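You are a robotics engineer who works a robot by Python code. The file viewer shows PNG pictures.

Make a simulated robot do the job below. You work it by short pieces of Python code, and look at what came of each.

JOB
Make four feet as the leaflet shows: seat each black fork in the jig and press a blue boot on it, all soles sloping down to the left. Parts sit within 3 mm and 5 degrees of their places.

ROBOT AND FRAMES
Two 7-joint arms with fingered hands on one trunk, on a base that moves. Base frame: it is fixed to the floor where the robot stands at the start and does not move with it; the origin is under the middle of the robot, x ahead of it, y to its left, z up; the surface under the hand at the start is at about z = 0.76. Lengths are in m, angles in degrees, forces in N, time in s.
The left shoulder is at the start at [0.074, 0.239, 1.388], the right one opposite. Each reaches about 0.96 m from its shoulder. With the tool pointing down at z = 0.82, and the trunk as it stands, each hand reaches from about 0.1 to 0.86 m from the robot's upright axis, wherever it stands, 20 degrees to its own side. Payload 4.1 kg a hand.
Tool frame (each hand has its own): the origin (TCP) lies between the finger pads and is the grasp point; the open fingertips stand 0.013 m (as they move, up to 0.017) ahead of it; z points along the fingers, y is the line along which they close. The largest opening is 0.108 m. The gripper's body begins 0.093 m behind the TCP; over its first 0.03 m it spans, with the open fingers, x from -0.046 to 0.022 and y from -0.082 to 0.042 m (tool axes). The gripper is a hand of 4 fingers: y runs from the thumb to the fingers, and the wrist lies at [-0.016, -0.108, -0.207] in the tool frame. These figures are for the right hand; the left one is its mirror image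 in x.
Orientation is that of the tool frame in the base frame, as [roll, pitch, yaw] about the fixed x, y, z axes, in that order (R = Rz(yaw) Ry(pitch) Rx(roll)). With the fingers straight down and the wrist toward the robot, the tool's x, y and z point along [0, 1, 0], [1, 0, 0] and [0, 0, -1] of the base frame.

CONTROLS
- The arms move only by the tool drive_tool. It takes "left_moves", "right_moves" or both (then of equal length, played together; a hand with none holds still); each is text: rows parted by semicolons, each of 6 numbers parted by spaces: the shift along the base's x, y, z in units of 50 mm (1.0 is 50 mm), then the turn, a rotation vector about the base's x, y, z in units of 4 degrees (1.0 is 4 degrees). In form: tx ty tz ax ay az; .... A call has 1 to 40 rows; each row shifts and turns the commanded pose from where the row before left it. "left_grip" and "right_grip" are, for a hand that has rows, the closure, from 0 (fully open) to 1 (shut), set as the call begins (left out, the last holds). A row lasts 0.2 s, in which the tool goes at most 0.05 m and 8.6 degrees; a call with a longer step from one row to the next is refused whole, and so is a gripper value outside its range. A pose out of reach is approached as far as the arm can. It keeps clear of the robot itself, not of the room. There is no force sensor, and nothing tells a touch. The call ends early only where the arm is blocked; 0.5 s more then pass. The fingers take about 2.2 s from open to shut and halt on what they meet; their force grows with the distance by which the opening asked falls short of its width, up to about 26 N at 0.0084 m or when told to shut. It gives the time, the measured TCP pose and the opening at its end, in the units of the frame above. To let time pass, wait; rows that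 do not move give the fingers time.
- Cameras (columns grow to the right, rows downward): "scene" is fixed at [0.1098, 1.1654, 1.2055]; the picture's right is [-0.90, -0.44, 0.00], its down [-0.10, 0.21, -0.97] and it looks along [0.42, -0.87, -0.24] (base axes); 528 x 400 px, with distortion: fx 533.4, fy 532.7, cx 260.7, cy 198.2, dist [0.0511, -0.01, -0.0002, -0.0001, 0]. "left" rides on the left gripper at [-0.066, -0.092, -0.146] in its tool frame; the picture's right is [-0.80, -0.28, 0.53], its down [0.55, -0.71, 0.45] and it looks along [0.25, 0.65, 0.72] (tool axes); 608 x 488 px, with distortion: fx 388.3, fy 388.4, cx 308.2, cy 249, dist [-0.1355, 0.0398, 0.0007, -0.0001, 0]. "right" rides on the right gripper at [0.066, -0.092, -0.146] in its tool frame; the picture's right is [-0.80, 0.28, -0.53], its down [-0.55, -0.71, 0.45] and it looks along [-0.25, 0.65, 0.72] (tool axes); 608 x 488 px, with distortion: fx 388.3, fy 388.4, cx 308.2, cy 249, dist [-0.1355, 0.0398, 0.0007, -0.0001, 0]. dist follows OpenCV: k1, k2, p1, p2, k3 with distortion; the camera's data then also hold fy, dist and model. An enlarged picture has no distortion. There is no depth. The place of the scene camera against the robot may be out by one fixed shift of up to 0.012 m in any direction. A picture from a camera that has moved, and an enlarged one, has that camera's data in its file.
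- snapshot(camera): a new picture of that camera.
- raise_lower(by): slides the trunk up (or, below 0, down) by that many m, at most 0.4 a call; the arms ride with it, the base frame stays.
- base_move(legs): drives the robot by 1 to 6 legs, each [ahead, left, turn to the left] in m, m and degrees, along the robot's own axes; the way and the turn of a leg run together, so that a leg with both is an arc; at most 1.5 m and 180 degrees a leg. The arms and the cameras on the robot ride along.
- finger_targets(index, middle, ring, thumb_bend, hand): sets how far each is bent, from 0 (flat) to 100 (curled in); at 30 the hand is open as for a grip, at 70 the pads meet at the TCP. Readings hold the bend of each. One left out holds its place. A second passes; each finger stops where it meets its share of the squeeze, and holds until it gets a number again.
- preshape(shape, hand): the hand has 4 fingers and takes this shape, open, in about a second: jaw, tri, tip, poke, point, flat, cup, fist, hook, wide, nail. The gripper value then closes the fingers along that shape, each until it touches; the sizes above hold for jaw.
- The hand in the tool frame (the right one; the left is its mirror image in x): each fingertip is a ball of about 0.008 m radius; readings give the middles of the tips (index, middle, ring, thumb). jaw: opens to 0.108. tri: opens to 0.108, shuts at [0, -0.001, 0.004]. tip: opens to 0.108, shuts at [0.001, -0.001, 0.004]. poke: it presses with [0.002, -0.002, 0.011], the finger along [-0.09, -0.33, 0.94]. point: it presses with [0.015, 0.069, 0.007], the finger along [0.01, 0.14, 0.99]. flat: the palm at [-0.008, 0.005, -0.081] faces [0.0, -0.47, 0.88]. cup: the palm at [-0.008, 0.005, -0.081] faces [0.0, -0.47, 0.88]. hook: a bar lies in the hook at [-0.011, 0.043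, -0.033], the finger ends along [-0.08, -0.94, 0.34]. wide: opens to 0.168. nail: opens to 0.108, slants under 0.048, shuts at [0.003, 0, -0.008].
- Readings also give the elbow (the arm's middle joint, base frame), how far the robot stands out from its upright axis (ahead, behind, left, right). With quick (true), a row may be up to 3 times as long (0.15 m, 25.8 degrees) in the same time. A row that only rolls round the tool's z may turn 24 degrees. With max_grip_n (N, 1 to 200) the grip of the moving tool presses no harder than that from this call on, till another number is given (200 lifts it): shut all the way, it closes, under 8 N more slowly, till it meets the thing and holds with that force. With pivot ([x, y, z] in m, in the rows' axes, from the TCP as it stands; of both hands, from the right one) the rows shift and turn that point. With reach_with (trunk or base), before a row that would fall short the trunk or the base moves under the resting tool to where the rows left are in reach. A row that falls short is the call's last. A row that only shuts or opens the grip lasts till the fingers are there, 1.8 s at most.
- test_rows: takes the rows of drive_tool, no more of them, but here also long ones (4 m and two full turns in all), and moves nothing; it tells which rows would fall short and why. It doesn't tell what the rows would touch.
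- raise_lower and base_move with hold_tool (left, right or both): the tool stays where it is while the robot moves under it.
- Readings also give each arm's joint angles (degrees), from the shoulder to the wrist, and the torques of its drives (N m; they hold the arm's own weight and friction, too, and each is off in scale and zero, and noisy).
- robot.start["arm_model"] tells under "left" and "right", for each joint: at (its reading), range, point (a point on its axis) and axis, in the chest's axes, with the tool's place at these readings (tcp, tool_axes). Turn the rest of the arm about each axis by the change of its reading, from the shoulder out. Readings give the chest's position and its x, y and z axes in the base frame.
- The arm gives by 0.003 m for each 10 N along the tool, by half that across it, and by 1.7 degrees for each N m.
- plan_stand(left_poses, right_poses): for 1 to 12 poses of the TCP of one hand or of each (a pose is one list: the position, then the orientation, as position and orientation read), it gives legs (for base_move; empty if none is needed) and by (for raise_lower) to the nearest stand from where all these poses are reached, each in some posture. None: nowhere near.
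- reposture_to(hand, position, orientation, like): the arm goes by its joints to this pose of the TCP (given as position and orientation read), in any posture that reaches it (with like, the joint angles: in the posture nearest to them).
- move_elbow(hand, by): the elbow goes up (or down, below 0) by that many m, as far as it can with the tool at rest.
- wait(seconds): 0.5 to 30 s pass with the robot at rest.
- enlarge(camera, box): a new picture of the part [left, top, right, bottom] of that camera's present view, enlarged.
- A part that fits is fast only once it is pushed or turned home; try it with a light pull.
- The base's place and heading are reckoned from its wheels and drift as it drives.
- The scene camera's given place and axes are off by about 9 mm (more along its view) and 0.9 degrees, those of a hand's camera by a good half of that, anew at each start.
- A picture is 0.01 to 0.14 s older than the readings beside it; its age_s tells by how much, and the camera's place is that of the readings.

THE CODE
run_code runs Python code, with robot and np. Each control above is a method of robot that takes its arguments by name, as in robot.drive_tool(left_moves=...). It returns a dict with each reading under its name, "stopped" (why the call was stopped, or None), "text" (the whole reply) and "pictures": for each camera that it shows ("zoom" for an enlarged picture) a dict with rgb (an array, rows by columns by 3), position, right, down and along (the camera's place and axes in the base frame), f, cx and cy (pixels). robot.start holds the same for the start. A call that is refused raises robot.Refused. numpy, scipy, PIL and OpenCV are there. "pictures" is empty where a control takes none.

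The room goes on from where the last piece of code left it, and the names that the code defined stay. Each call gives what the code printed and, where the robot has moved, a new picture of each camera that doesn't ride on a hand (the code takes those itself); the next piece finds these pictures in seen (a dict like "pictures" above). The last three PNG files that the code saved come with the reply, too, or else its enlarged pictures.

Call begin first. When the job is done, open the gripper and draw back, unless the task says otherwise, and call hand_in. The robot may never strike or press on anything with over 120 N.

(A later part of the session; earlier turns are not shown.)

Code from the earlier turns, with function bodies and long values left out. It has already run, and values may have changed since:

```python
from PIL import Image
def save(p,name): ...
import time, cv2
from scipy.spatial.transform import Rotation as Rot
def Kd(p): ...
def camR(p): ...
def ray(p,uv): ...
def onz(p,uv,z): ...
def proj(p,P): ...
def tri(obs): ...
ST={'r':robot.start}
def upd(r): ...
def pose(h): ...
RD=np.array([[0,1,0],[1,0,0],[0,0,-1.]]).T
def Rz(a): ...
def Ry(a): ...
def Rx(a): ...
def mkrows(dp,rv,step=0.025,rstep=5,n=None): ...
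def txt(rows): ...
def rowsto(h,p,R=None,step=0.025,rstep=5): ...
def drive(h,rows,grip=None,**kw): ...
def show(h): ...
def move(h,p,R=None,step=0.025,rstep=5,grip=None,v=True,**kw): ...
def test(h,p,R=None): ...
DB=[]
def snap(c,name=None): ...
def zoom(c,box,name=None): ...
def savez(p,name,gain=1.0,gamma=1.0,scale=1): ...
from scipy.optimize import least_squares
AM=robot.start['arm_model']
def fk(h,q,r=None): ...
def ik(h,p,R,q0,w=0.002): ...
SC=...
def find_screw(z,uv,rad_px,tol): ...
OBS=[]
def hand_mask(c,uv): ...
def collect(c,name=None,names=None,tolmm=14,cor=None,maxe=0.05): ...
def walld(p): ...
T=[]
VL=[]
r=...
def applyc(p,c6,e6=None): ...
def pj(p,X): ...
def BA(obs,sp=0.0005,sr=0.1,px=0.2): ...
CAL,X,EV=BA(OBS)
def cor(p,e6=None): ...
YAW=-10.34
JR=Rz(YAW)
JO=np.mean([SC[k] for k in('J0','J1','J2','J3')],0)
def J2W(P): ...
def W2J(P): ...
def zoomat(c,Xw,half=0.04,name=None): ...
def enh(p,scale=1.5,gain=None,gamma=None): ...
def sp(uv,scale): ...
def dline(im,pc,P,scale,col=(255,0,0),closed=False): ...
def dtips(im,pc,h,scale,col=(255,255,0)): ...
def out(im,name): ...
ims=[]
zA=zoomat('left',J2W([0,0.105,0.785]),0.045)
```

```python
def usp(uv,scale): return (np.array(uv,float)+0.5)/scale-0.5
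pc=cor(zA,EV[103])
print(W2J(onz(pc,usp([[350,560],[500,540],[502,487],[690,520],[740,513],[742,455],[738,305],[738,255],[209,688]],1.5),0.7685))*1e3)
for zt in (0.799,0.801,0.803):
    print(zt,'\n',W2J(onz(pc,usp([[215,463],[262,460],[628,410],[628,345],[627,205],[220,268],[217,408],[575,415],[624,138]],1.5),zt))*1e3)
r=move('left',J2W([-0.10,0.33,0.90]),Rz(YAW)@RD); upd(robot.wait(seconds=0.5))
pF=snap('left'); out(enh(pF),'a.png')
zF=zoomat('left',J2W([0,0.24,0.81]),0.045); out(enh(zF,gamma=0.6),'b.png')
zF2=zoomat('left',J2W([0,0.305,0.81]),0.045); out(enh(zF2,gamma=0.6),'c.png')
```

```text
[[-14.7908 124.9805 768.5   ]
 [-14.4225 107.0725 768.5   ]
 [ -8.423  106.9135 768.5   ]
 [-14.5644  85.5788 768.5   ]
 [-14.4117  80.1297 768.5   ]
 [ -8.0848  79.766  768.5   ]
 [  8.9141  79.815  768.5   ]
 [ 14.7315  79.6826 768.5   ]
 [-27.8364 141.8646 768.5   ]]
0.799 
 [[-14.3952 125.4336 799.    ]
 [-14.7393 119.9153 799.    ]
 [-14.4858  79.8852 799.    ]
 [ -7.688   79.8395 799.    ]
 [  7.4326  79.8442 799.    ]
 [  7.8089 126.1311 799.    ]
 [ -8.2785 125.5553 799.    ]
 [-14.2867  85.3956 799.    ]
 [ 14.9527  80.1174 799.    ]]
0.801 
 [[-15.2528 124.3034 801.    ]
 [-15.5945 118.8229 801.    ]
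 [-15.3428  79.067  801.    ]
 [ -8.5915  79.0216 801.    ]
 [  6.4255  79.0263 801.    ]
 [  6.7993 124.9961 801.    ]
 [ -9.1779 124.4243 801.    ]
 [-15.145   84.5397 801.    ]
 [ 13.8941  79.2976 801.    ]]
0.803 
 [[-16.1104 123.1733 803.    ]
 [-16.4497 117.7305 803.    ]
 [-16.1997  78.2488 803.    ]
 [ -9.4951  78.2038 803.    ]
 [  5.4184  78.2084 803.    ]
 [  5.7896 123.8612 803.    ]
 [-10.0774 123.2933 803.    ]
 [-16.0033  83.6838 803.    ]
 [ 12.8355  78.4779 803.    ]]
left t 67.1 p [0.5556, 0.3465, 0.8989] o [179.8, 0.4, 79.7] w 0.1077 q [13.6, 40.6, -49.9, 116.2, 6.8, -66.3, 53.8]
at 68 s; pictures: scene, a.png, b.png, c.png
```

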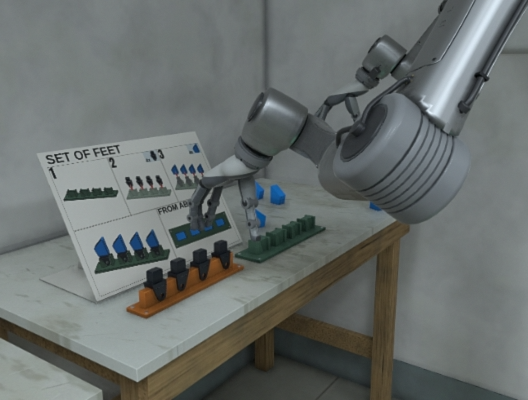

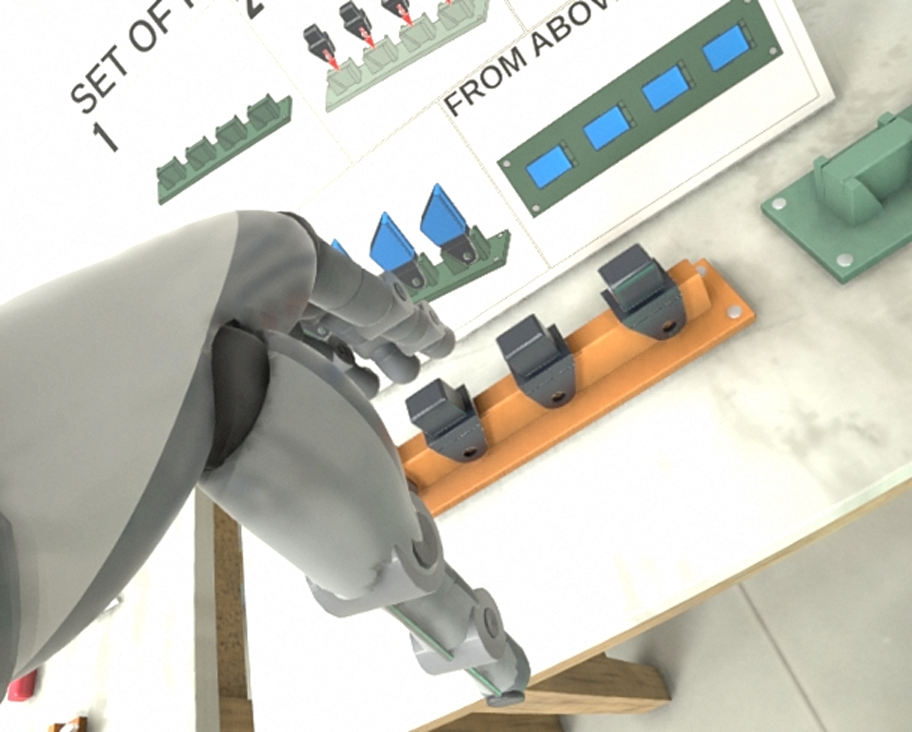

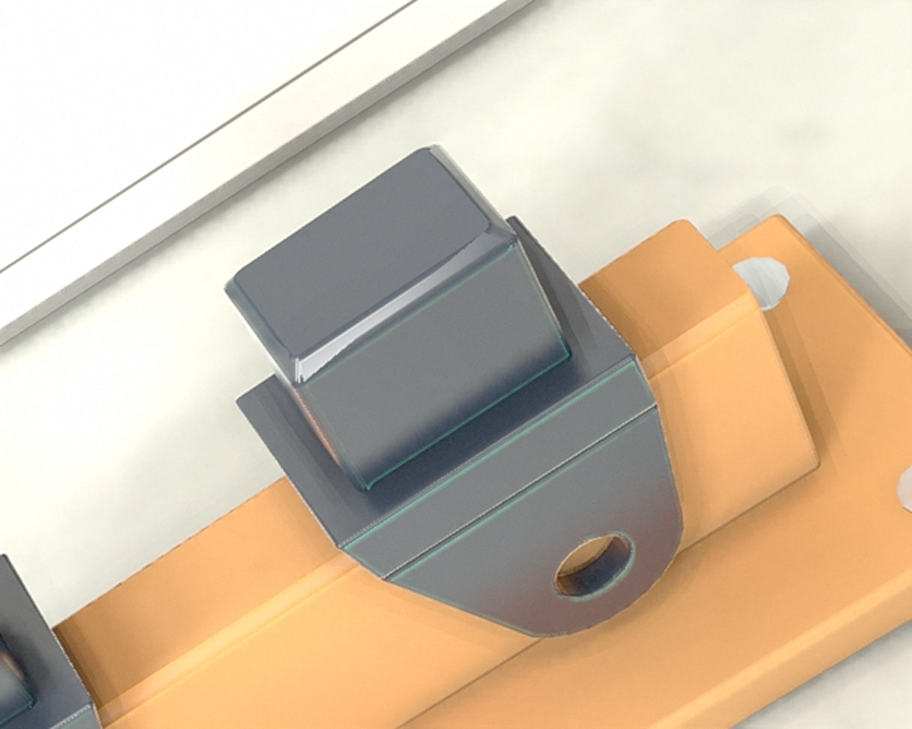

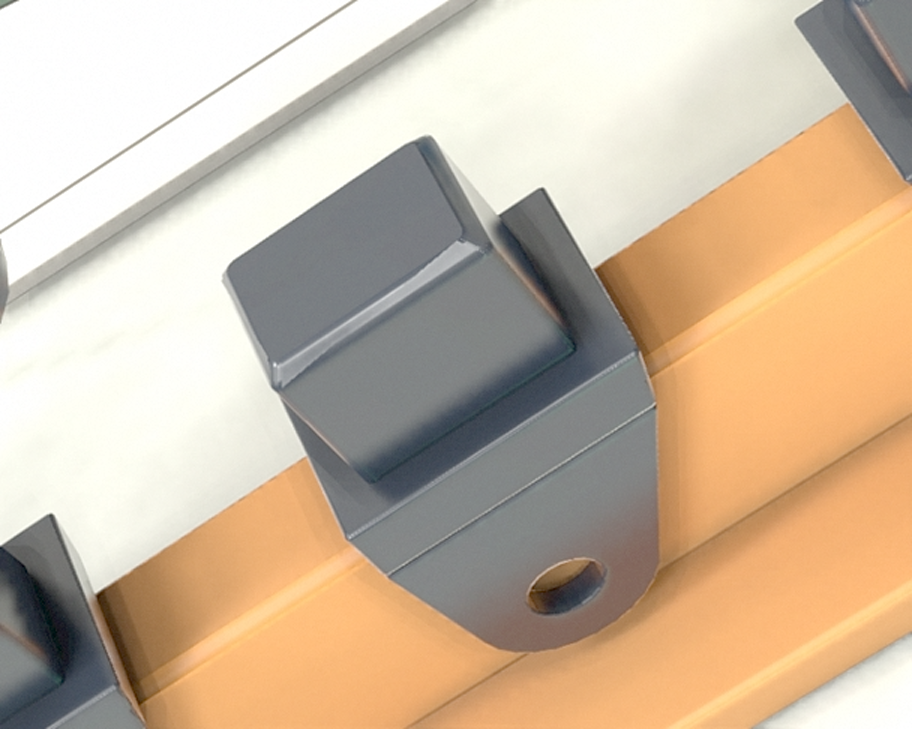

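```python
def onplane(p,uv,P0,n):
    v=ray(p,uv);o=np.array(p['position']);n=np.array(n,float)
    return o+v*(((np.array(P0)-o)@n)/(v@n))[:,None]
def onu(p,uv,u): return W2J(onplane(p,uv,J2W([u,0,0]),JR[:,0]))
def refine(c,names=None,verbose=True):
    """pose error of the present view from the screws"""
    n0=len(OBS);p,t=collect(c,names=names,tolmm=4,cor=cor,maxe=0.035); ob=OBS[n0:]
    def f(e,raw=False):
        res=np.array([(pj(cor(o['z'],e),SC[o['k']])-o['uv'])*388/o['z']['f'] for o in ob]).ravel()
        return res if raw else np.r_[res/0.15,e[:3]/0.0005,e[3:]/np.radians(0.07)]
    if not ob: print('no screws'); return np.zeros(6)
    s=least_squares(f,np.zeros(6),x_scale=0.001,loss='soft_l1')
    if verbose: print(c,[o['k'] for o in ob],'e',np.round(s.x[:3]*1e3,2),np.round(np.degrees(s.x[3:]),2),'res',np.round(f(s.x,True),2))
    return s.x
eF=refine('left')
pc=cor(zF,eF)
for zt in (0.811,0.813,0.815):
    print(zt,'\n',W2J(onz(pc,usp([[237,400],[515,215],[637,360],[341,548],[365,491],[571,354]],1.5),zt))*1e3)
print('rail',W2J(onz(pc,usp([[818,467],[400,728]],1.5),0.7685))*1e3)
pc=cor(zF2,eF)
for zt in (0.811,0.813,0.815):
    print(zt,'\n',W2J(onz(pc,usp([[542,187],[640,351],[348,540],[373,484],[577,348]],1.5),zt))*1e3)
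```

```text
left ['J0', 'J1', 'K1'] e [-1.26 -0.46 -0.14] [-0.03  0.02 -0.02] res [-0.05 -0.02  0.   -0.06  0.1   0.1 ]
0.811 
 [[ 10.4412 257.7898 811.    ]
 [ 10.4531 224.1366 811.    ]
 [-14.2785 224.2446 811.    ]
 [-14.0183 257.6847 811.    ]
 [ -9.5063 252.5228 811.    ]
 [ -9.1214 228.6475 811.    ]]
0.813 
 [[  8.6973 257.8347 813.    ]
 [  8.7091 224.4589 813.    ]
 [-15.8185 224.566  813.    ]
 [-15.5605 257.7304 813.    ]
 [-11.0857 252.6111 813.    ]
 [-10.704  228.9327 813.    ]]
0.815 
 [[  6.9534 257.8796 815.    ]
 [  6.9651 224.7813 815.    ]
 [-17.3586 224.8875 815.    ]
 [-17.1027 257.7762 815.    ]
 [-12.6652 252.6994 815.    ]
 [-12.2866 229.2178 815.    ]]
rail [[ -7.5434 210.307  768.5   ]
 [ -7.6561 262.6908 768.5   ]]
0.811 
 [[ 10.5803 287.3741 811.    ]
 [-13.7143 287.1019 811.    ]
 [-13.8199 320.9715 811.    ]
 [ -9.6302 316.2721 811.    ]
 [ -9.2249 292.2021 811.    ]]
0.813 
 [[  8.8352 287.175  813.    ]
 [-15.259  286.905  813.    ]
 [-15.3637 320.4954 813.    ]
 [-11.2086 315.8348 813.    ]
 [-10.8066 291.9633 813.    ]]
0.815 
 [[  7.0902 286.976  815.    ]
 [-16.8037 286.7082 815.    ]
 [-16.9076 320.0193 815.    ]
 [-12.787  315.3974 815.    ]
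 [-12.3883 291.7244 815.    ]]
at 68 s; pictures: 196_zoom.png, 197_zoom.png, 198_zoom.png
```

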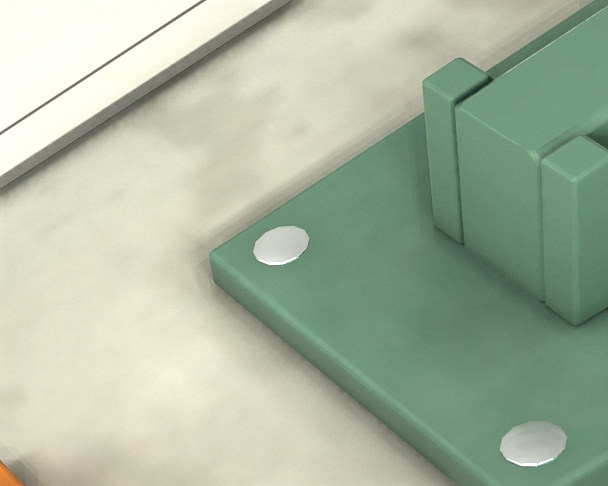

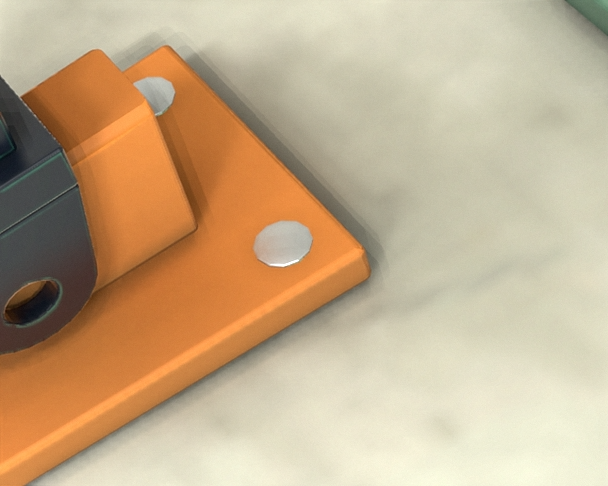

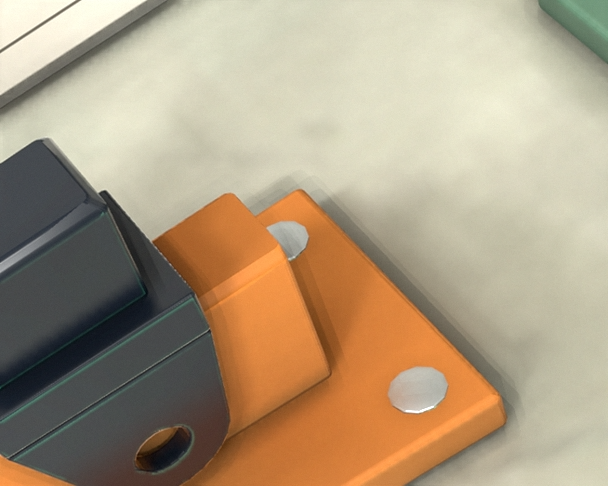

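```python
def ortho(pc,O,A,B,ar,br,res=0.0001,grid=0.005,gamma=0.6):
    """plane O+a*A+b*B (world); picture right = a rising, up = b rising"""
    a=np.arange(ar[0],ar[1],res*np.sign(ar[1]-ar[0]));b=np.arange(br[1],br[0],-res*np.sign(br[1]-br[0]))
    aa,bb=np.meshgrid(a,b);P=np.array(O)+aa[...,None]*np.array(A)+bb[...,None]*np.array(B)
    c=(P.reshape(-1,3)-pc['position'])@camR(pc);x=c[:,0]/c[:,2];y=c[:,1]/c[:,2]
    K,d=Kd(pc);r2=x*x+y*y;k=1+d[0]*r2+d[1]*r2*r2
    xd=x*k+2*d[2]*x*y+d[3]*(r2+2*x*x);yd=y*k+d[2]*(r2+2*y*y)+2*d[3]*x*y
    im=cv2.remap(enh(pc,1.0,gamma=gamma),(K[0,0]*xd+K[0,2]).reshape(aa.shape).astype(np.float32),(K[1,1]*yd+K[1,2]).reshape(aa.shape).astype(np.float32),cv2.INTER_CUBIC)
    if grid:
        ov=im.copy()
        for g in np.arange(np.ceil(min(ar)/grid),np.floor(max(ar)/grid)+1)*grid:
            i=int(round(abs(g-ar[0])/res));cv2.line(ov,(i,0),(i,len(b)),(255,0,0),1);cv2.putText(im,'%d'%round(g*1e3),(i+1,11),0,0.36,(255,0,255),1)
        for g in np.arange(np.ceil(min(br)/grid),np.floor(max(br)/grid)+1)*grid:
            i=int(round(abs(br[1]-g)/res));cv2.line(ov,(0,i),(len(a),i),(255,0,0),1);cv2.putText(im,'%d'%round(g*1e3),(1,i-2),0,0.36,(255,0,255),1)
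        im=cv2.addWeighted(im,0.7,ov,0.3,0)
    return im
U,V,Z=JR[:,0],JR[:,1],JR[:,2]
a=ortho(cor(zF,eF),J2W([-0.0124,0,0]),V,Z,(0.265,0.215),(0.765,0.84))
b=ortho(cor(zF,eF),J2W([-0.0077,0,0]),V,Z,(0.265,0.215),(0.765,0.84))
c=ortho(cor(zA,EV[103]),J2W([-0.0146,0,0]),V,Z,(0.128,0.078),(0.765,0.84))
out(np.hstack([a,b,c]),'a.png')
```

```text
at 68 s; pictures: a.png
```

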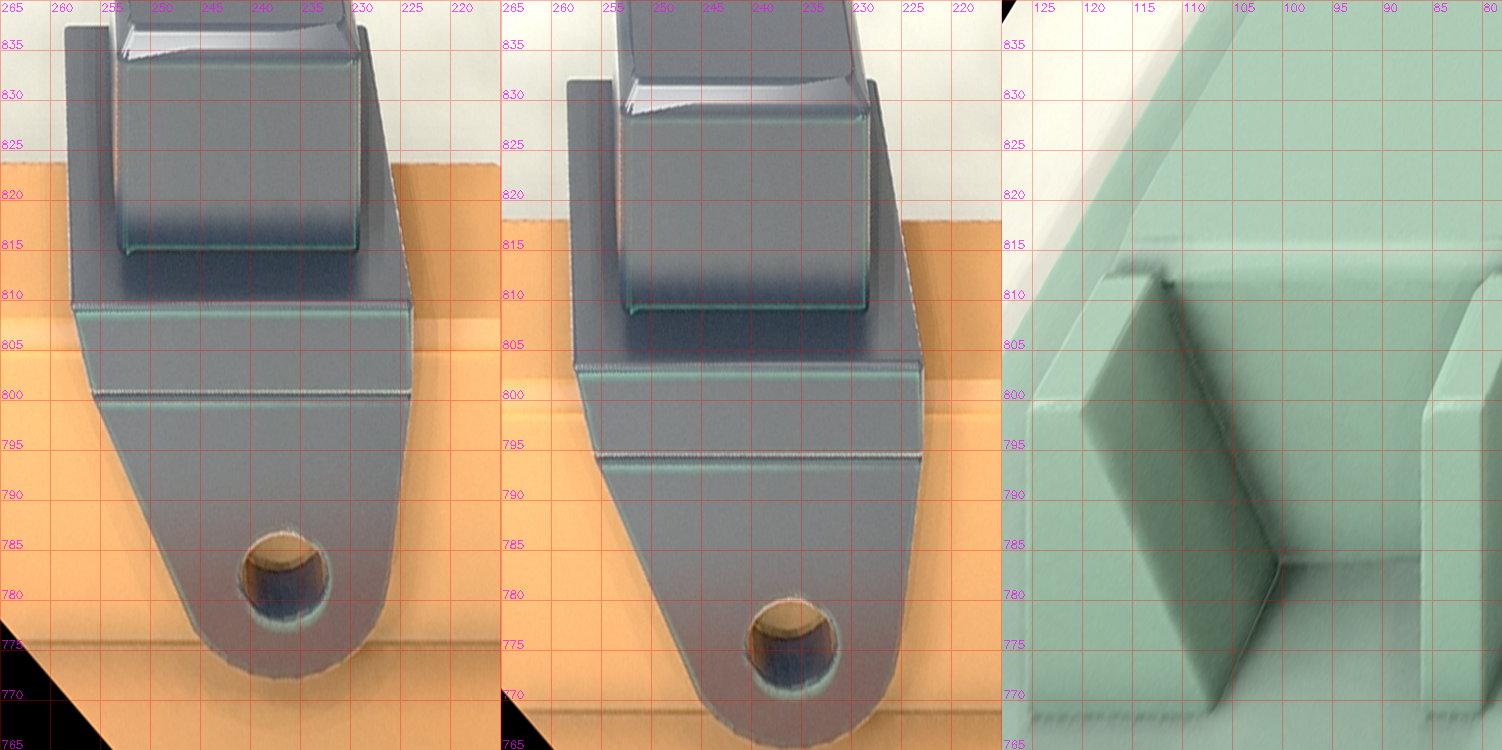

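```python
def grip(h,g,n=1,**kw):
    r=upd(robot.drive_tool(**{h+'_moves':'; '.join(['0 0 0 0 0 0']*n),h+'_grip':g},**kw))
    print('grip',g,'w',r[h+'_width'],r[h+'_bend'],r[h+'_fingertips'],r['stopped'])
    return r
r=upd(robot.preshape(shape='tri',hand='left')); print(r['left_width'],r['left_fingertips'],r['left_bend'])
for g in (0.5,0.65,0.75,0.86):
    grip('left',g,2)
p=snap('left'); out(enh(p),'a.png')
z=zoom('scene',[150,150,290,260]); out(enh(z),'b.png')
```

```text
0.1056 [[-0.0102, 0.0606, 0.0045], [0.0092, 0.0622, 0.0038], [0.0264, -0.0073, -0.0547], [0.0065, -0.0615, 0.0021]] [30.0, 30.0, 92.0, 31.0]
grip 0.5 w 0.0542 [48.0, 51.0, 95.0, 50.0] [[-0.0081, 0.0368, 0.0041], [0.01, 0.0337, 0.0041], [0.0272, -0.0068, -0.0592], [0.002, -0.0341, 0.0026]] None
grip 0.65 w 0.0353 [56.0, 56.0, 95.0, 57.0] [[-0.0086, 0.0273, 0.0046], [0.0103, 0.0256, 0.0051], [0.0272, -0.0068, -0.0592], [0.0011, -0.0263, 0.003]] None
grip 0.75 w 0.0251 [60.0, 60.0, 95.0, 61.0] [[-0.0091, 0.021, 0.0045], [0.0104, 0.0203, 0.0047], [0.0272, -0.0085, -0.0591], [0.0008, -0.0221, 0.0029]] None
grip 0.86 w 0.0144 [65.0, 64.0, 95.0, 65.0] [[-0.0094, 0.0146, 0.0036], [0.0091, 0.0149, 0.0042], [0.0272, -0.0081, -0.0596], [-0.0005, -0.016, 0.0031]] None
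at 74 s; pictures: scene, a.png, b.png
```

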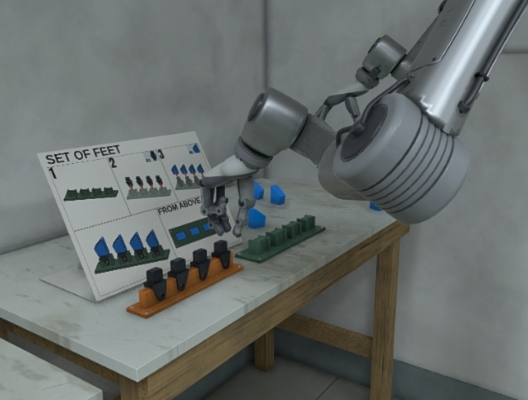

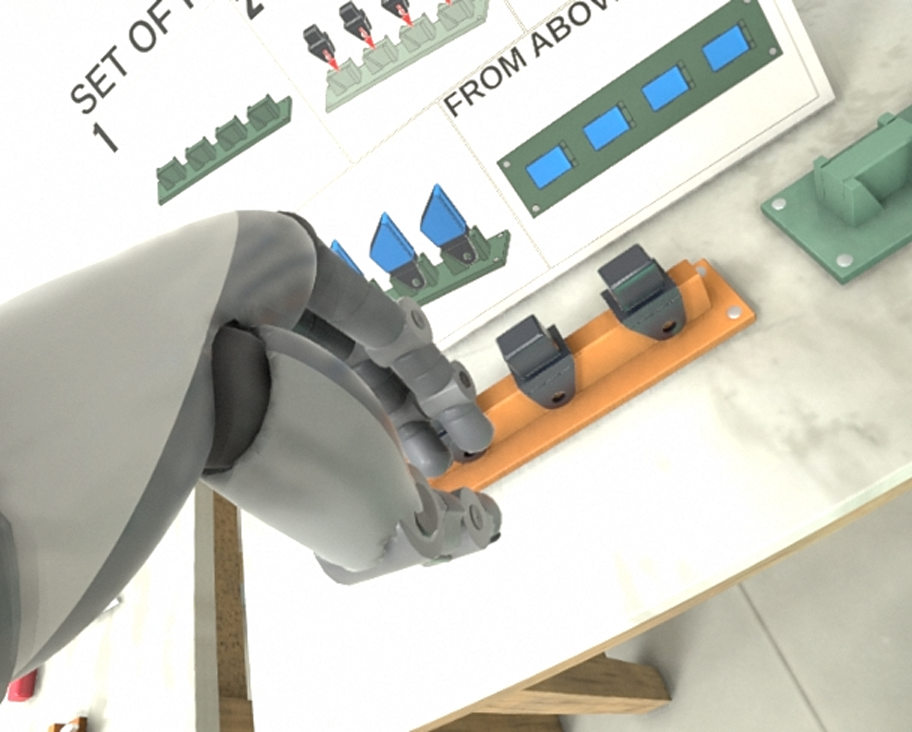

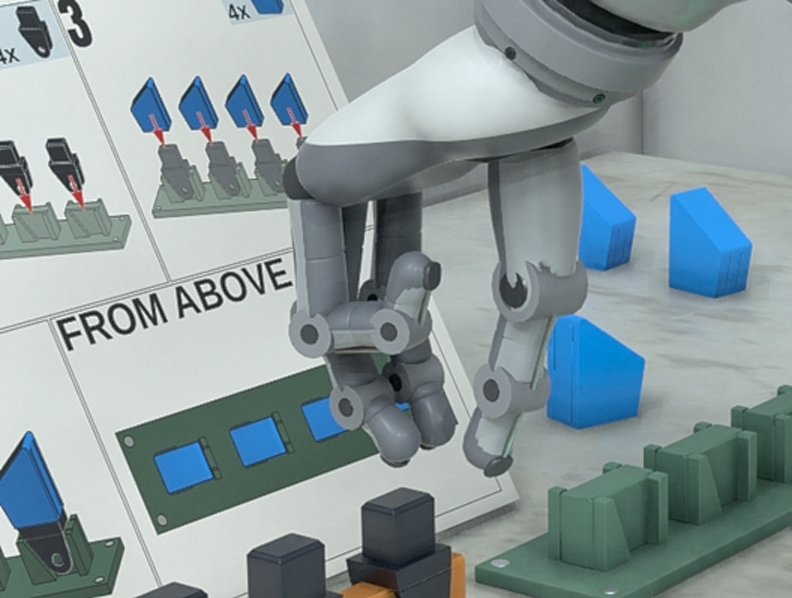

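```python
from scipy.spatial import ConvexHull
from scipy.ndimage import map_coordinates
class Model:
    def __init__(s,pieces,minang=25):
        s.planes=[];s.edges=[]
        for P in pieces:
            P=np.array(P,float)*1e-3;H=ConvexHull(P);s.planes.append(np.unique(np.round(H.equations,7),axis=0))
            for i,sx in enumerate(H.simplices):
                for k,j in enumerate(H.neighbors[i]):
                    if j<i: continue
                    n1,n2=H.equations[i,:3],H.equations[j,:3]
                    ang=np.degrees(np.arccos(np.clip(n1@n2,-1,1)))
                    if ang>0.5:
                        e=[sx[m] for m in range(3) if m!=k]; s.edges.append((P[e[0]],P[e[1]],n1,n2,ang>minang))
    def occ(s,Pts,C,eps=2e-4):
        o=np.zeros(len(Pts),bool);D=C-Pts
        for pl in s.planes:
            a=Pts@pl[:,:3].T+pl[:,3]+eps; b=D@pl[:,:3].T
            with np.errstate(divide='ignore',invalid='ignore'): t=-a/b
            tin=np.where(b<0,t,0).max(1).clip(0); tout=np.where(b>0,t,1).min(1).clip(None,1)
            par=((abs(b)<1e-12)&(a>0)).any(1)
            o|=(tin<tout)&~par
        return o
    def samples(s,C,ds=0.0008):
        Ps=[];Ds=[]
        for a,b,n1,n2,sharp in s.edges:
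            f1=(C-a)@n1>0;f2=(C-a)@n2>0
            if not(f1 or f2): continue
            if f1 and f2 and not sharp: continue
            L=np.linalg.norm(b-a);n=max(1,int(L/ds));t=(np.arange(n)+0.5)/n
            Ps.append(a+np.outer(t,b-a));Ds.append(np.tile((b-a)/L,(n,1)))
        Ps=np.vstack(Ps);Ds=np.vstack(Ds);v=~s.occ(Ps,C)
        return Ps[v],Ds[v]
def prism(vz,u0,u1): return [[u,v,z] for v,z in vz for u in (u0,u1)]
ear=[(14.8,0),(-16.9,0)]+[(-4.3+10.1*np.cos(t),-18.3+10.1*np.sin(t)) for t in np.radians(np.linspace(-173,-23,12))]
FORK=Model([prism([(-12.3,8.5),(12.3,8.5),(-12.3,28.3),(12.3,28.3)],-7.7,7.7)+prism([(-10.8,30.4),(10.8,30.4)],-6.2,6.2),
  prism([(-16.9,0),(14.8,0),(-16.9,8.5),(16.9,8.5)],-12.4,12.4),prism(ear,-12.4,-8.8),prism(ear,8.8,12.4)])
lg=[(22.4,0),(16.9,0),(22.4,-30.5),(4.0,-30.5)];rg=[(-23.2,0),(-17.3,0),(-23.2,-30.5),(-17.3,-30.5)]
NEST=Model([prism([(-23.2,-1.2),(22.4,-1.2),(-23.2,-30.5),(22.4,-30.5)],-8.5,8.5)+prism([(-23.2,0),(22.4,0)],-7.4,7.4),
  prism(lg,-14.6,-8.6),prism(lg,8.6,14.6),prism(rg,-14.6,-8.6),prism(rg,8.6,14.6)])
def vis(M,P,R,pc,occ=(),ds=0.0008):
    C=(pc['position']-P)@R; Ps,Ds=M.samples(C,ds); W=Ps@R.T+P; keep=np.ones(len(W),bool)
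    for o in occ:
        if isinstance(o[0],Model): keep&=~o[0].occ((W-o[1])@o[2],(pc['position']-o[1])@o[2],eps=-1e-4)
        else:
            c,rad=o; d=pc['position']-W; L=np.linalg.norm(d,axis=1);d/=L[:,None]; t=((c-W)*d).sum(1).clip(0)
            keep&=np.linalg.norm(W+d*t[:,None]-c,axis=1)>rad
    return Ps[keep],Ds[keep]
def dmodel(im,pc,M,P,R,scale,col=(255,0,0),occ=()):
    Ps,_=vis(M,P,R,pc,occ,0.0006)
    if len(Ps)==0: return
    for u,v in sp(proj(pc,Ps@R.T+P),scale):
        if -5<u<3000 and -5<v<3000: cv2.circle(im,(int(round(u*16)),int(round(v*16))),10,col,-1,cv2.LINE_AA,4)
def fit(M,P,R,pcs,dof=(1,1,1,1,1,1),occ=(),rads=(2.5,1.5,1.0,0.7,0.5),prior=(0.003,3.),maskf=None,v=True,minG=1.5):
    """fit pose; dof in the model's axes; radii in mm"""
    P=np.array(P,float);R=np.array(R,float);dof=np.array(dof,bool);P0=P.copy();R00=R.copy()
    ims=[cv2.GaussianBlur(np.sqrt(np.asarray(p['rgb']).astype(np.float32)/255)*255,(0,0),1.2) for p in pcs]
    x=np.zeros(6)
    def pose_(x): return P0+R00@x[:3],R00@Rot.from_rotvec(x[3:]).as_matrix()
    for rad in rads:
        P,R=pose_(x);data=[]
        for pc,im in zip(pcs,ims):
            Ps,Ds=vis(M,P,R,pc,occ); 
            if len(Ps)==0: continue
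            W=Ps@R.T+P; uv=proj(pc,W); t=proj(pc,W+1e-4*Ds@R.T)-uv; t/=np.linalg.norm(t,axis=1)[:,None]+1e-9; n=np.c_[-t[:,1],t[:,0]]
            ppm=pc['f']/((P-pc['position'])@pc['along'])*1e-3; rp=max(2,rad*ppm)
            s=np.arange(-np.ceil(rp)-1,np.ceil(rp)+1.01,0.5)
            H,Wd=im.shape[:2]; ok=(uv[:,0]>rp+2)&(uv[:,0]<Wd-rp-3)&(uv[:,1]>rp+2)&(uv[:,1]<H-rp-3)
            if maskf is not None: ok&=maskf(pc,uv)
            if not ok.any(): continue
            Ps,uv,n,t=Ps[ok],uv[ok],n[ok],t[ok]
            prof=0
            for k in (-2,0,2):
                q=uv[:,None,:]+s[None,:,None]*n[:,None,:]+k*t[:,None,:]
                prof=prof+np.stack([map_coordinates(im[...,c],[q[...,1],q[...,0]],order=1,mode='nearest') for c in range(3)],-1)/3
            g=np.linalg.norm(prof[:,2:]-prof[:,:-2],axis=2); ss=s[1:-1]
            j=(g*np.exp(-0.5*(ss/rp)**2)).argmax(1); gg=g[np.arange(len(j)),j]
            ok=(gg>minG)&(j>0)&(j<len(ss)-1)
            data.append((pc,Ps[ok],uv[ok]+ss[j[ok],None]*n[ok],n[ok],np.minimum(1,gg[ok]/8)/ppm))
        def f(y):
            xx=x.copy();xx[dof]=y;P,R=pose_(xx)
            r=[((proj(pc,Ps@R.T+P)-m)*n).sum(1)*w for pc,Ps,m,n,w in data if len(Ps)]
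            return np.r_[np.concatenate(r)/max(0.2,rad*0.25),xx[:3]/prior[0],xx[3:]/np.radians(prior[1])]
        s_=least_squares(f,x[dof],loss='cauchy',x_scale=np.array([1e-3]*3+[0.02]*3)[dof],diff_step=None,jac='3-point'); x[dof]=s_.x
    P,R=pose_(x); res=s_.fun[:-6]*0.2
    if v: print('fit J',np.round(W2J(P)*1e3,2),'rot',np.round(Rot.from_matrix(JR.T@R).as_euler('xyz',degrees=True),2),'n',len(res),'med',round(float(np.median(abs(res))),3))
    return P,R
ims=[]
for z,e,M,P in ((zF,eF,FORK,[0,0.2408,0.8005]),(zF2,eF,FORK,[0,0.3043,0.8005]),(zA,EV[103],NEST,[0,0.103,0.799])):
    pc=cor(z,e);Pf,Rf=fit(M,J2W(P),JR,[pc],dof=(1,1,0,0,0,1))
    im=enh(z,1.0);dmodel(im,pc,M,Pf,Rf,1.0);ims.append(im[:484,:606])
out(np.hstack(ims),'a.png')
```

```text
fit J [  0.15 240.73 800.5 ] rot [ 0.    0.   -0.32] n 526 med 0.153
fit J [  0.22 304.8  800.5 ] rot [ 0.   0.  -0.1] n 531 med 0.157
fit J [  0.36 103.31 799.  ] rot [ 0.    0.   -0.31] n 869 med 0.149
at 74 s; pictures: a.png
```

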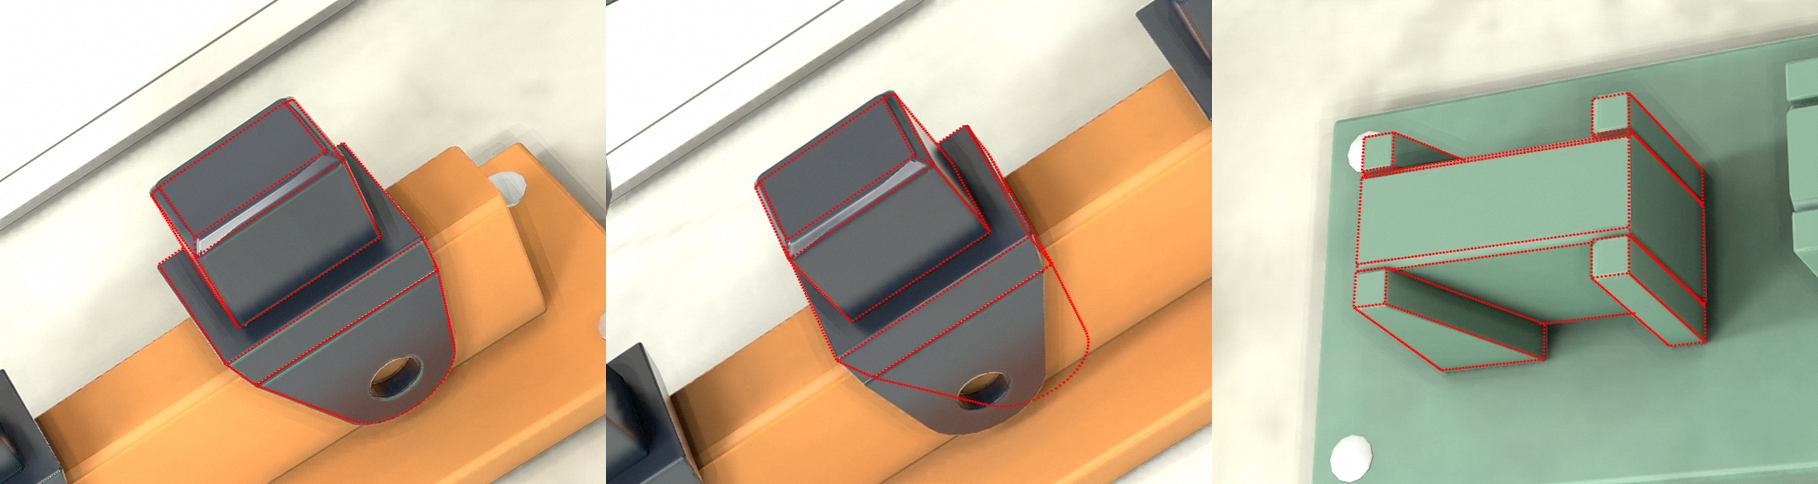

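```python
r=move('left',J2W([-0.10,0.47,0.90]),Rz(YAW)@RD); upd(robot.wait(seconds=0.5))
e=refine('left')
ims=[];FK={}
FK[4]=(J2W([0.0001,0.2407,0.8005]),JR)
FK[3]=fit(FORK,J2W([0,0.3045,0.8005]),JR@Rz(180),[cor(zF2,eF)],dof=(1,1,0,0,0,1))
im=enh(zF2,1.0);dmodel(im,cor(zF2,eF),FORK,*FK[3],1.0);ims.append(im[:484,:606])
for k,v in ((2,0.3663),(1,0.4293)):
    z=zoomat('left',J2W([0,v,0.805]),0.045);pc=cor(z,e)
    FK[k]=fit(FORK,J2W([0,v,0.8005]),JR,[pc],dof=(1,1,0,0,0,1),rads=(4,2.5,1.5,1,0.7,0.5))
    im=enh(z,1.0);dmodel(im,pc,FORK,*FK[k],1.0);ims.append(im[:484,:606])
out(np.hstack(ims),'a.png')
```

```text
left t 75.9 p [0.5818, 0.4809, 0.9004] o [-179.7, 0.0, 79.4] w 0.0139 q [12.0, 55.3, -43.8, 111.4, 20.6, -51.0, 47.1]
left ['K0'] e [-0.86 -1.08 -0.46] [-0.02  0.03 -0.02] res [0.06 0.01]
fit J [  0.16 304.59 800.5 ] rot [   0.      0.   -179.91] n 527 med 0.155
fit J [ -0.09 366.21 800.5 ] rot [ 0.   0.  -0.4] n 493 med 0.157
fit J [ -0.02 426.59 800.5 ] rot [0.   0.   0.26] n 579 med 0.153
at 76 s; pictures: scene, a.png
```

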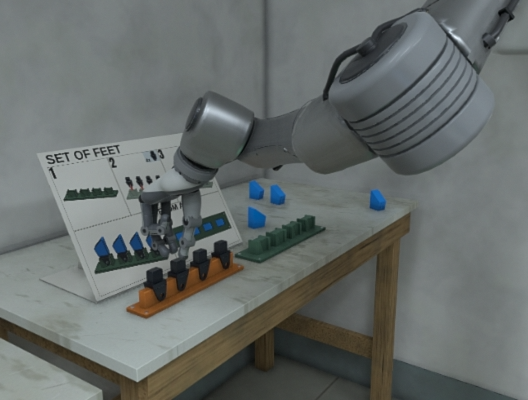

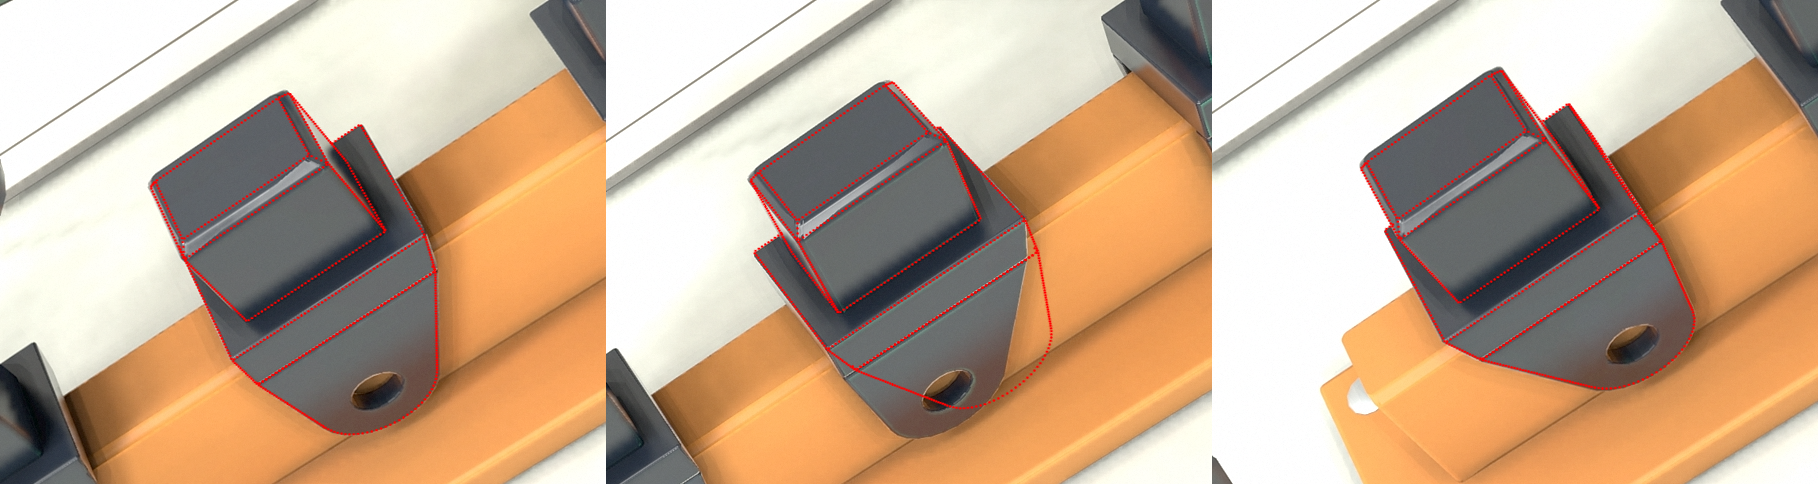

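```python
FK[2]=(J2W([0,0.3662,0.8005]),JR@Rz(180))
rng=np.random.default_rng(0)
def iks(h,p,R,n=8):
    rg=np.array(AM[h]['range']);sol=[]
    for i in range(n):
        q0=np.array([30,40,-40,90,0,0,0.])+rng.uniform(-1,1,7)*[30,30,50,30,150,90,160]
        q,e=ik(h,p,R,q0)
        if e<0.05 and not any(abs(q-s).max()<15 for s in sol): sol.append(q)
    return sol
for h in ('left','right'):
    for nm,P in (('F2',[0,0.366,0.824]),('F3',[0,0.305,0.824]),('N1',[0,0.103,0.824]),('N4',[0,-0.103,0.824])):
        for y in (90,-90,180):
            print(h,nm,y,[list(map(int,s)) for s in iks(h,J2W(P),Rz(YAW+y)@RD,6)])
```

```text
left F2 90 [[26, -9, 9, 73, 133, 91, -101], [69, 23, -106, 53, -114, 76, -41], [28, -1, -23, 58, -24, -95, 108]]
left F2 -90 [[75, 22, -142, 38, -160, -54, -125], [44, 32, -50, 59, 94, -68, -85], [50, 32, -77, 33, -52, 63, 66]]
left F2 180 []
left F3 90 [[30, -4, -30, 57, -20, -99, 115], [27, -11, 3, 71, 134, 94, -95], [70, 16, -107, 50, -112, 78, -39]]
left F3 -90 [[49, 30, -73, 39, -59, 59, 74], [69, -13, 126, 62, 122, 86, 25], [44, 29, -53, 65, 91, -64, -77]]
left F3 180 []
left N1 90 [[56, -10, -85, 42, 42, -98, 152], [68, -14, -96, 18, -119, 85, -45], [43, -21, -8, 41, 140, 98, -68]]
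left N1 -90 [[53, 14, -77, 40, -67, 49, 92], [49, 15, -66, 66, 83, -53, -57]]
left N1 180 []
left N4 90 []
left N4 -90 [[61, -18, -70, 25, 92, -46, -64]]
left N4 180 []
right F2 90 []
right F2 -90 []
right F2 180 []
right F3 90 [[59, 2, -87, 26, -57, 35, 108], [55, 4, -74, 54, 75, -38, -30]]
right F3 -90 []
right F3 180 []
right N1 90 [[48, 32, -79, 60, -71, 34, 113], [38, 29, -61, 84, 68, -47, -34], [83, 18, -137, 64, -144, -20, -120]]
right N1 -90 [[38, -12, -36, 44, -6, -108, 143], [69, 2, -103, 33, -102, 88, -28], [35, -18, 3, 56, 133, 106, -67]]
right N1 180 []
right N4 90 [[35, 51, -68, 67, -62, 42, 91], [78, 40, -138, 71, -150, -28, -133]]
right N4 -90 [[67, 32, -108, 67, -108, 81, -20], [19, -8, -5, 69, -40, -102, 110]]
right N4 180 [[56, 35, -82, 64, 103, -86, -135], [57, 33, -94, 38, -66, 85, 20]]
at 76 s; pictures: none, as the robot has not moved
```

```python
for dz in (0,0.08):
    for nm,P,y in (('N4',[0,-0.103,0.824],0),('N3',[0,-0.034,0.824],0),('N2',[0,0.034,0.824],-90),('F2',[0,0.366,0.824],90),('F2up',[0,0.366,0.88],90),('F3up',[0,0.305,0.88],90)):
        print(dz,nm,y,[list(map(int,s)) for s in iks('left',J2W(P)+[0,0,dz],Rz(YAW+y)@RD,6) if s[5]<0 and s[4]>-100 and s[4]<120])
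r=move('right',[0.50,-0.30,1.0],RD); print('  elbow wall',round(walld(r['right_elbow']),3))
r=move('left',J2W([-0.07,0.10,0.92]),Rz(YAW-15)@RD); upd(robot.wait(seconds=0.5))
e=refine('left');ims=[];NS={}
for k,v in ((1,0.1033),(2,0.0345),(3,-0.0345),(4,-0.1033)):
    z=zoomat('left',J2W([0,v,0.785]),0.045);pc=cor(z,e)
    NS[k]=fit(NEST,J2W([0,v,0.799]),JR,[pc],dof=(1,1,0,0,0,0))
    im=enh(z,1.0);dmodel(im,pc,NEST,*NS[k],1.0);ims.append(im[:484,:606])
out(np.vstack([np.hstack(ims[:2]),np.hstack(ims[2:])]),'a.png')
```

```text
0 N4 0 [[53, -14, -94, 49, 15, -60, 93]]
0 N3 0 [[47, -3, -87, 63, 8, -64, 88]]
0 N2 -90 []
0 F2 90 [[28, -1, -23, 58, -24, -95, 108]]
0 F2up 90 [[54, 30, -84, 83, 43, -100, 150], [28, -5, -15, 67, -32, -100, 99]]
0 F3up 90 [[59, 25, -89, 82, 49, -101, 156], [29, -7, -21, 65, -30, -104, 105]]
0.08 N4 0 [[61, -7, -92, 68, 21, -72, 95]]
0.08 N3 0 [[55, 2, -87, 79, 16, -74, 90]]
0.08 N2 -90 [[56, 15, -70, 76, 81, -53, -40]]
0.08 F2 90 [[61, 33, -90, 88, 50, -98, 155], [28, -6, -12, 70, -35, -102, 95]]
0.08 F2up 90 []
0.08 F3up 90 [[76, 30, -102, 94, 67, -95, 166]]
right t 77.6 p [0.5012, -0.2994, 1.0013] o [180.0, 0.0, 90.0] w 0.1075 q [40.6, 96.9, -92.5, 122.4, -0.8, -29.0, 101.7]
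  elbow wall 0.129
left t 81.6 p [0.5431, 0.1102, 0.921] o [179.9, -0.1, 64.8] w 0.0139 q [27.5, 17.5, -63.6, 107.6, 3.9, -76.8, 51.2]
left ['J0', 'J3'] e [ 0.78 -0.47  1.31] [-0.05 -0.03  0.01] res [-0.02 -0.01 -0.   -0.04]
fit J [  0.53 103.18 799.  ] rot [0. 0. 0.] n 820 med 0.126
fit J [  0.5   33.24 799.  ] rot [0. 0. 0.] n 923 med 0.072
fit J [  0.68 -37.21 799.  ] rot [0. 0. 0.] n 910 med 0.09
fit J [   0.72 -105.    799.  ] rot [0. 0. 0.] n 524 med 0.091
at 82 s; pictures: scene, a.png
```

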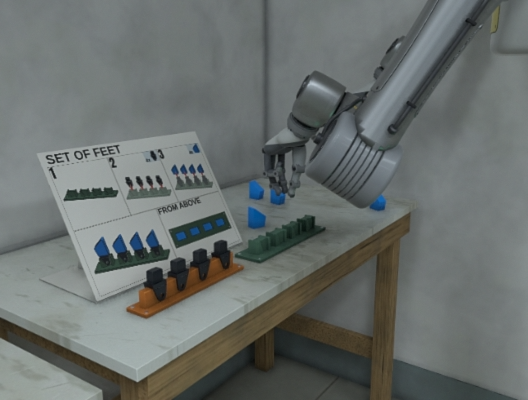

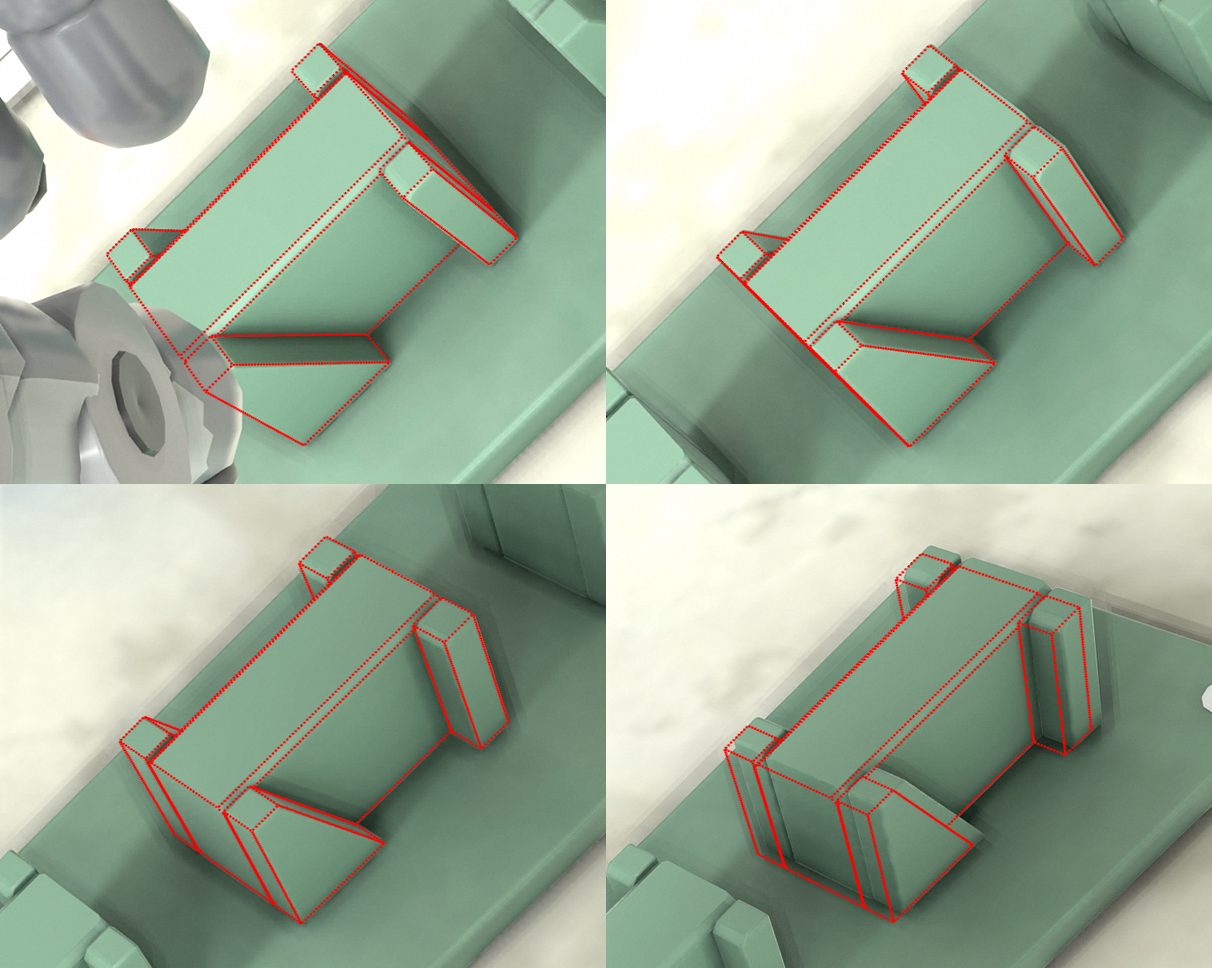

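```python
fit(NEST,J2W([0,-0.107,0.799]),JR,[pc],dof=(1,1,0,0,0,0));fit(NEST,J2W([0,-0.107,0.799]),JR,[pc],dof=(1,1,1,0,0,0))
NV={1:0.1032,2:0.0332,3:-0.0368,4:-0.1068}
def err(h,P,R):
    p,R0_=pose(h); return np.array(P)-p,Rot.from_matrix(R@R0_.T).as_rotvec(degrees=True)
def showJ(h):
    p,R=pose(h); r=ST['r']
    print(h,'t',r['t'],'J',np.round(W2J(p)*1e3,1),'rot',np.round(Rot.from_matrix(JR.T@R@RD.T).as_euler('xyz',degrees=True),1),'w',r[h+'_width'],'q',r[h+'_joint angles'],'tq',r[h+'_joint torques'])
def goto(h,P,R,step=0.02,rstep=5,it=2,tol=0.0004,rtol=0.25,grip=None,v=True):
    r=move(h,P,R,step,rstep,grip,v=False)
    for i in range(it):
        if r['stopped']: break
        dp,rv=err(h,P,R)
        if np.linalg.norm(dp)<tol and np.linalg.norm(rv)<rtol: break
        if np.linalg.norm(dp)>0.01 or np.linalg.norm(rv)>3: print('far off',dp,rv); break
        r=drive(h,mkrows(dp,rv,n=1))
    if v: showJ(h)
    return r
RJ=Rz(YAW)@RD
r=goto('left',J2W([0.0007,0.2407,0.865]),RJ,grip=0.62)
e=refine('left')
z=zoomat('left',J2W([0,0.2407,0.815]),0.06);pc=cor(z,e)
im=enh(z,1.4);dmodel(im,pc,FORK,*FK[4],1.4);dtips(im,pc,'left',1.4);out(im,'a.png')
```

```text
fit J [   0.7  -107.31  799.  ] rot [0. 0. 0.] n 857 med 0.134
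fit J [   0.52 -107.16  799.27] rot [0. 0. 0.] n 857 med 0.133
left t 85.5 J [  1.1 239.4 865.8] rot [-0.1  0.  -0.2] w 0.0382 q [26.2, 24.3, -55.0, 94.4, 5.5, -64.9, 55.1] tq [15.37, 3.48, 9.25, 6.87, -1.53, 0.37, 0.08]
left ['J0', 'J1', 'K1', 'K2'] e [ 0.82 -0.01 -0.02] [-0.   -0.03 -0.  ] res [-0.11  0.05  0.01 -0.03  0.1   0.06 -0.   -0.13]
at 86 s; pictures: scene, a.png
```

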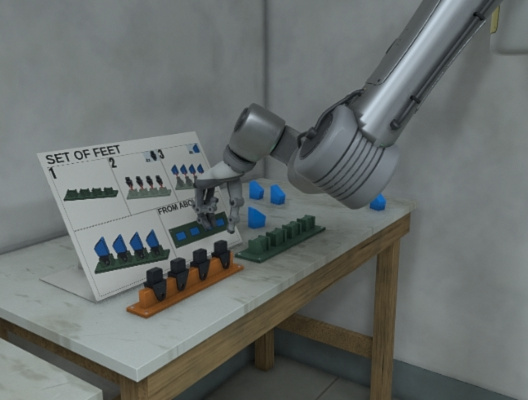

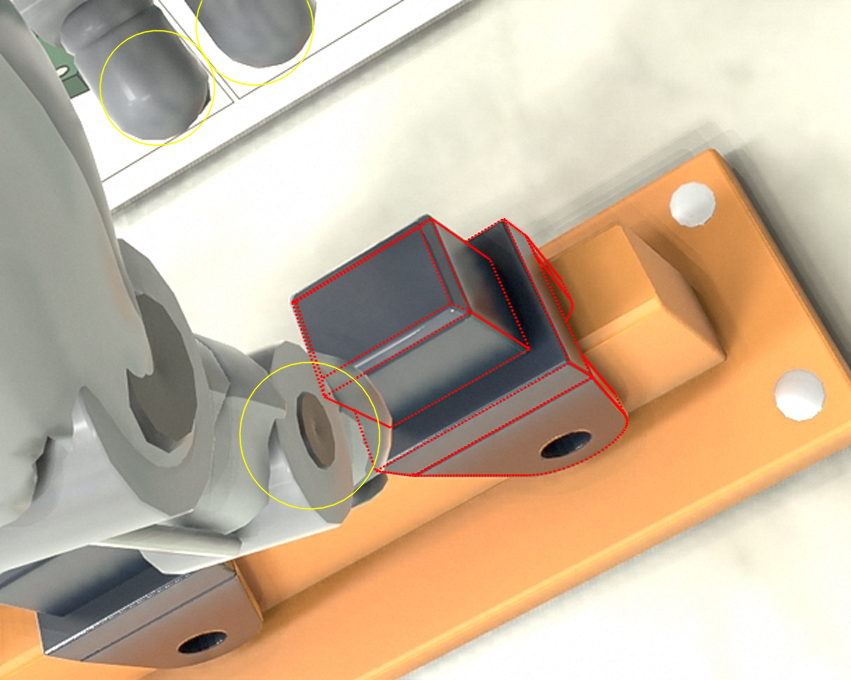

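```python
E={'left':e,'right':np.zeros(6)}
def tpose(h):
    p,R=pose(h);e=E[h]; return p+e[:3],Rot.from_rotvec(e[3:]).as_matrix()@R
def look(h,names=None,v=True):
    E[h]=refine(h,names,v); p,R=tpose(h)
    if v: print('  true J',np.round(W2J(p)*1e3,1),'rot',np.round(Rot.from_matrix(JR.T@R@RD.T).as_euler('xyz',degrees=True),1))
    return E[h]
def vmove(h,P,R=None,step=0.01,rstep=4,grip=None,**kw):
    p,R0_=tpose(h); rv=np.zeros(3) if R is None else Rot.from_matrix(R@R0_.T).as_rotvec(degrees=True)
    r=drive(h,mkrows(np.array(P)-p,rv,step,rstep)+[np.zeros(6)],grip,**kw); showJ(h); return r
r=vmove('left',J2W([0.0007,0.2407,0.8245]),RJ)
e=look('left')
z=zoomat('left',J2W([0,0.2407,0.815]),0.05);pc=cor(z,e)
im=enh(z,1.4);dmodel(im,pc,FORK,*FK[4],1.4);out(im,'a.png')
z=zoom('scene',[180,205,268,272]);out(enh(z),'b.png')
```

```text
left t 86.8 J [ -2.  239.2 823.5] rot [-0.1  0.1 -0.2] w 0.0382 q [24.5, 22.3, -55.7, 87.7, 2.9, -58.8, 55.5] tq [15.36, 2.63, 8.72, 7.0, -1.47, 0.47, 0.14]
left ['J0', 'J1', 'K1', 'K2'] e [-0.19 -0.21 -0.47] [ 0.   -0.01 -0.04] res [-0.11  0.04  0.05 -0.02  0.06  0.07  0.02 -0.12]
  true J [ -2.2 238.9 823. ] rot [-0.1  0.1 -0.2]
at 87 s; pictures: scene, a.png, b.png
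```

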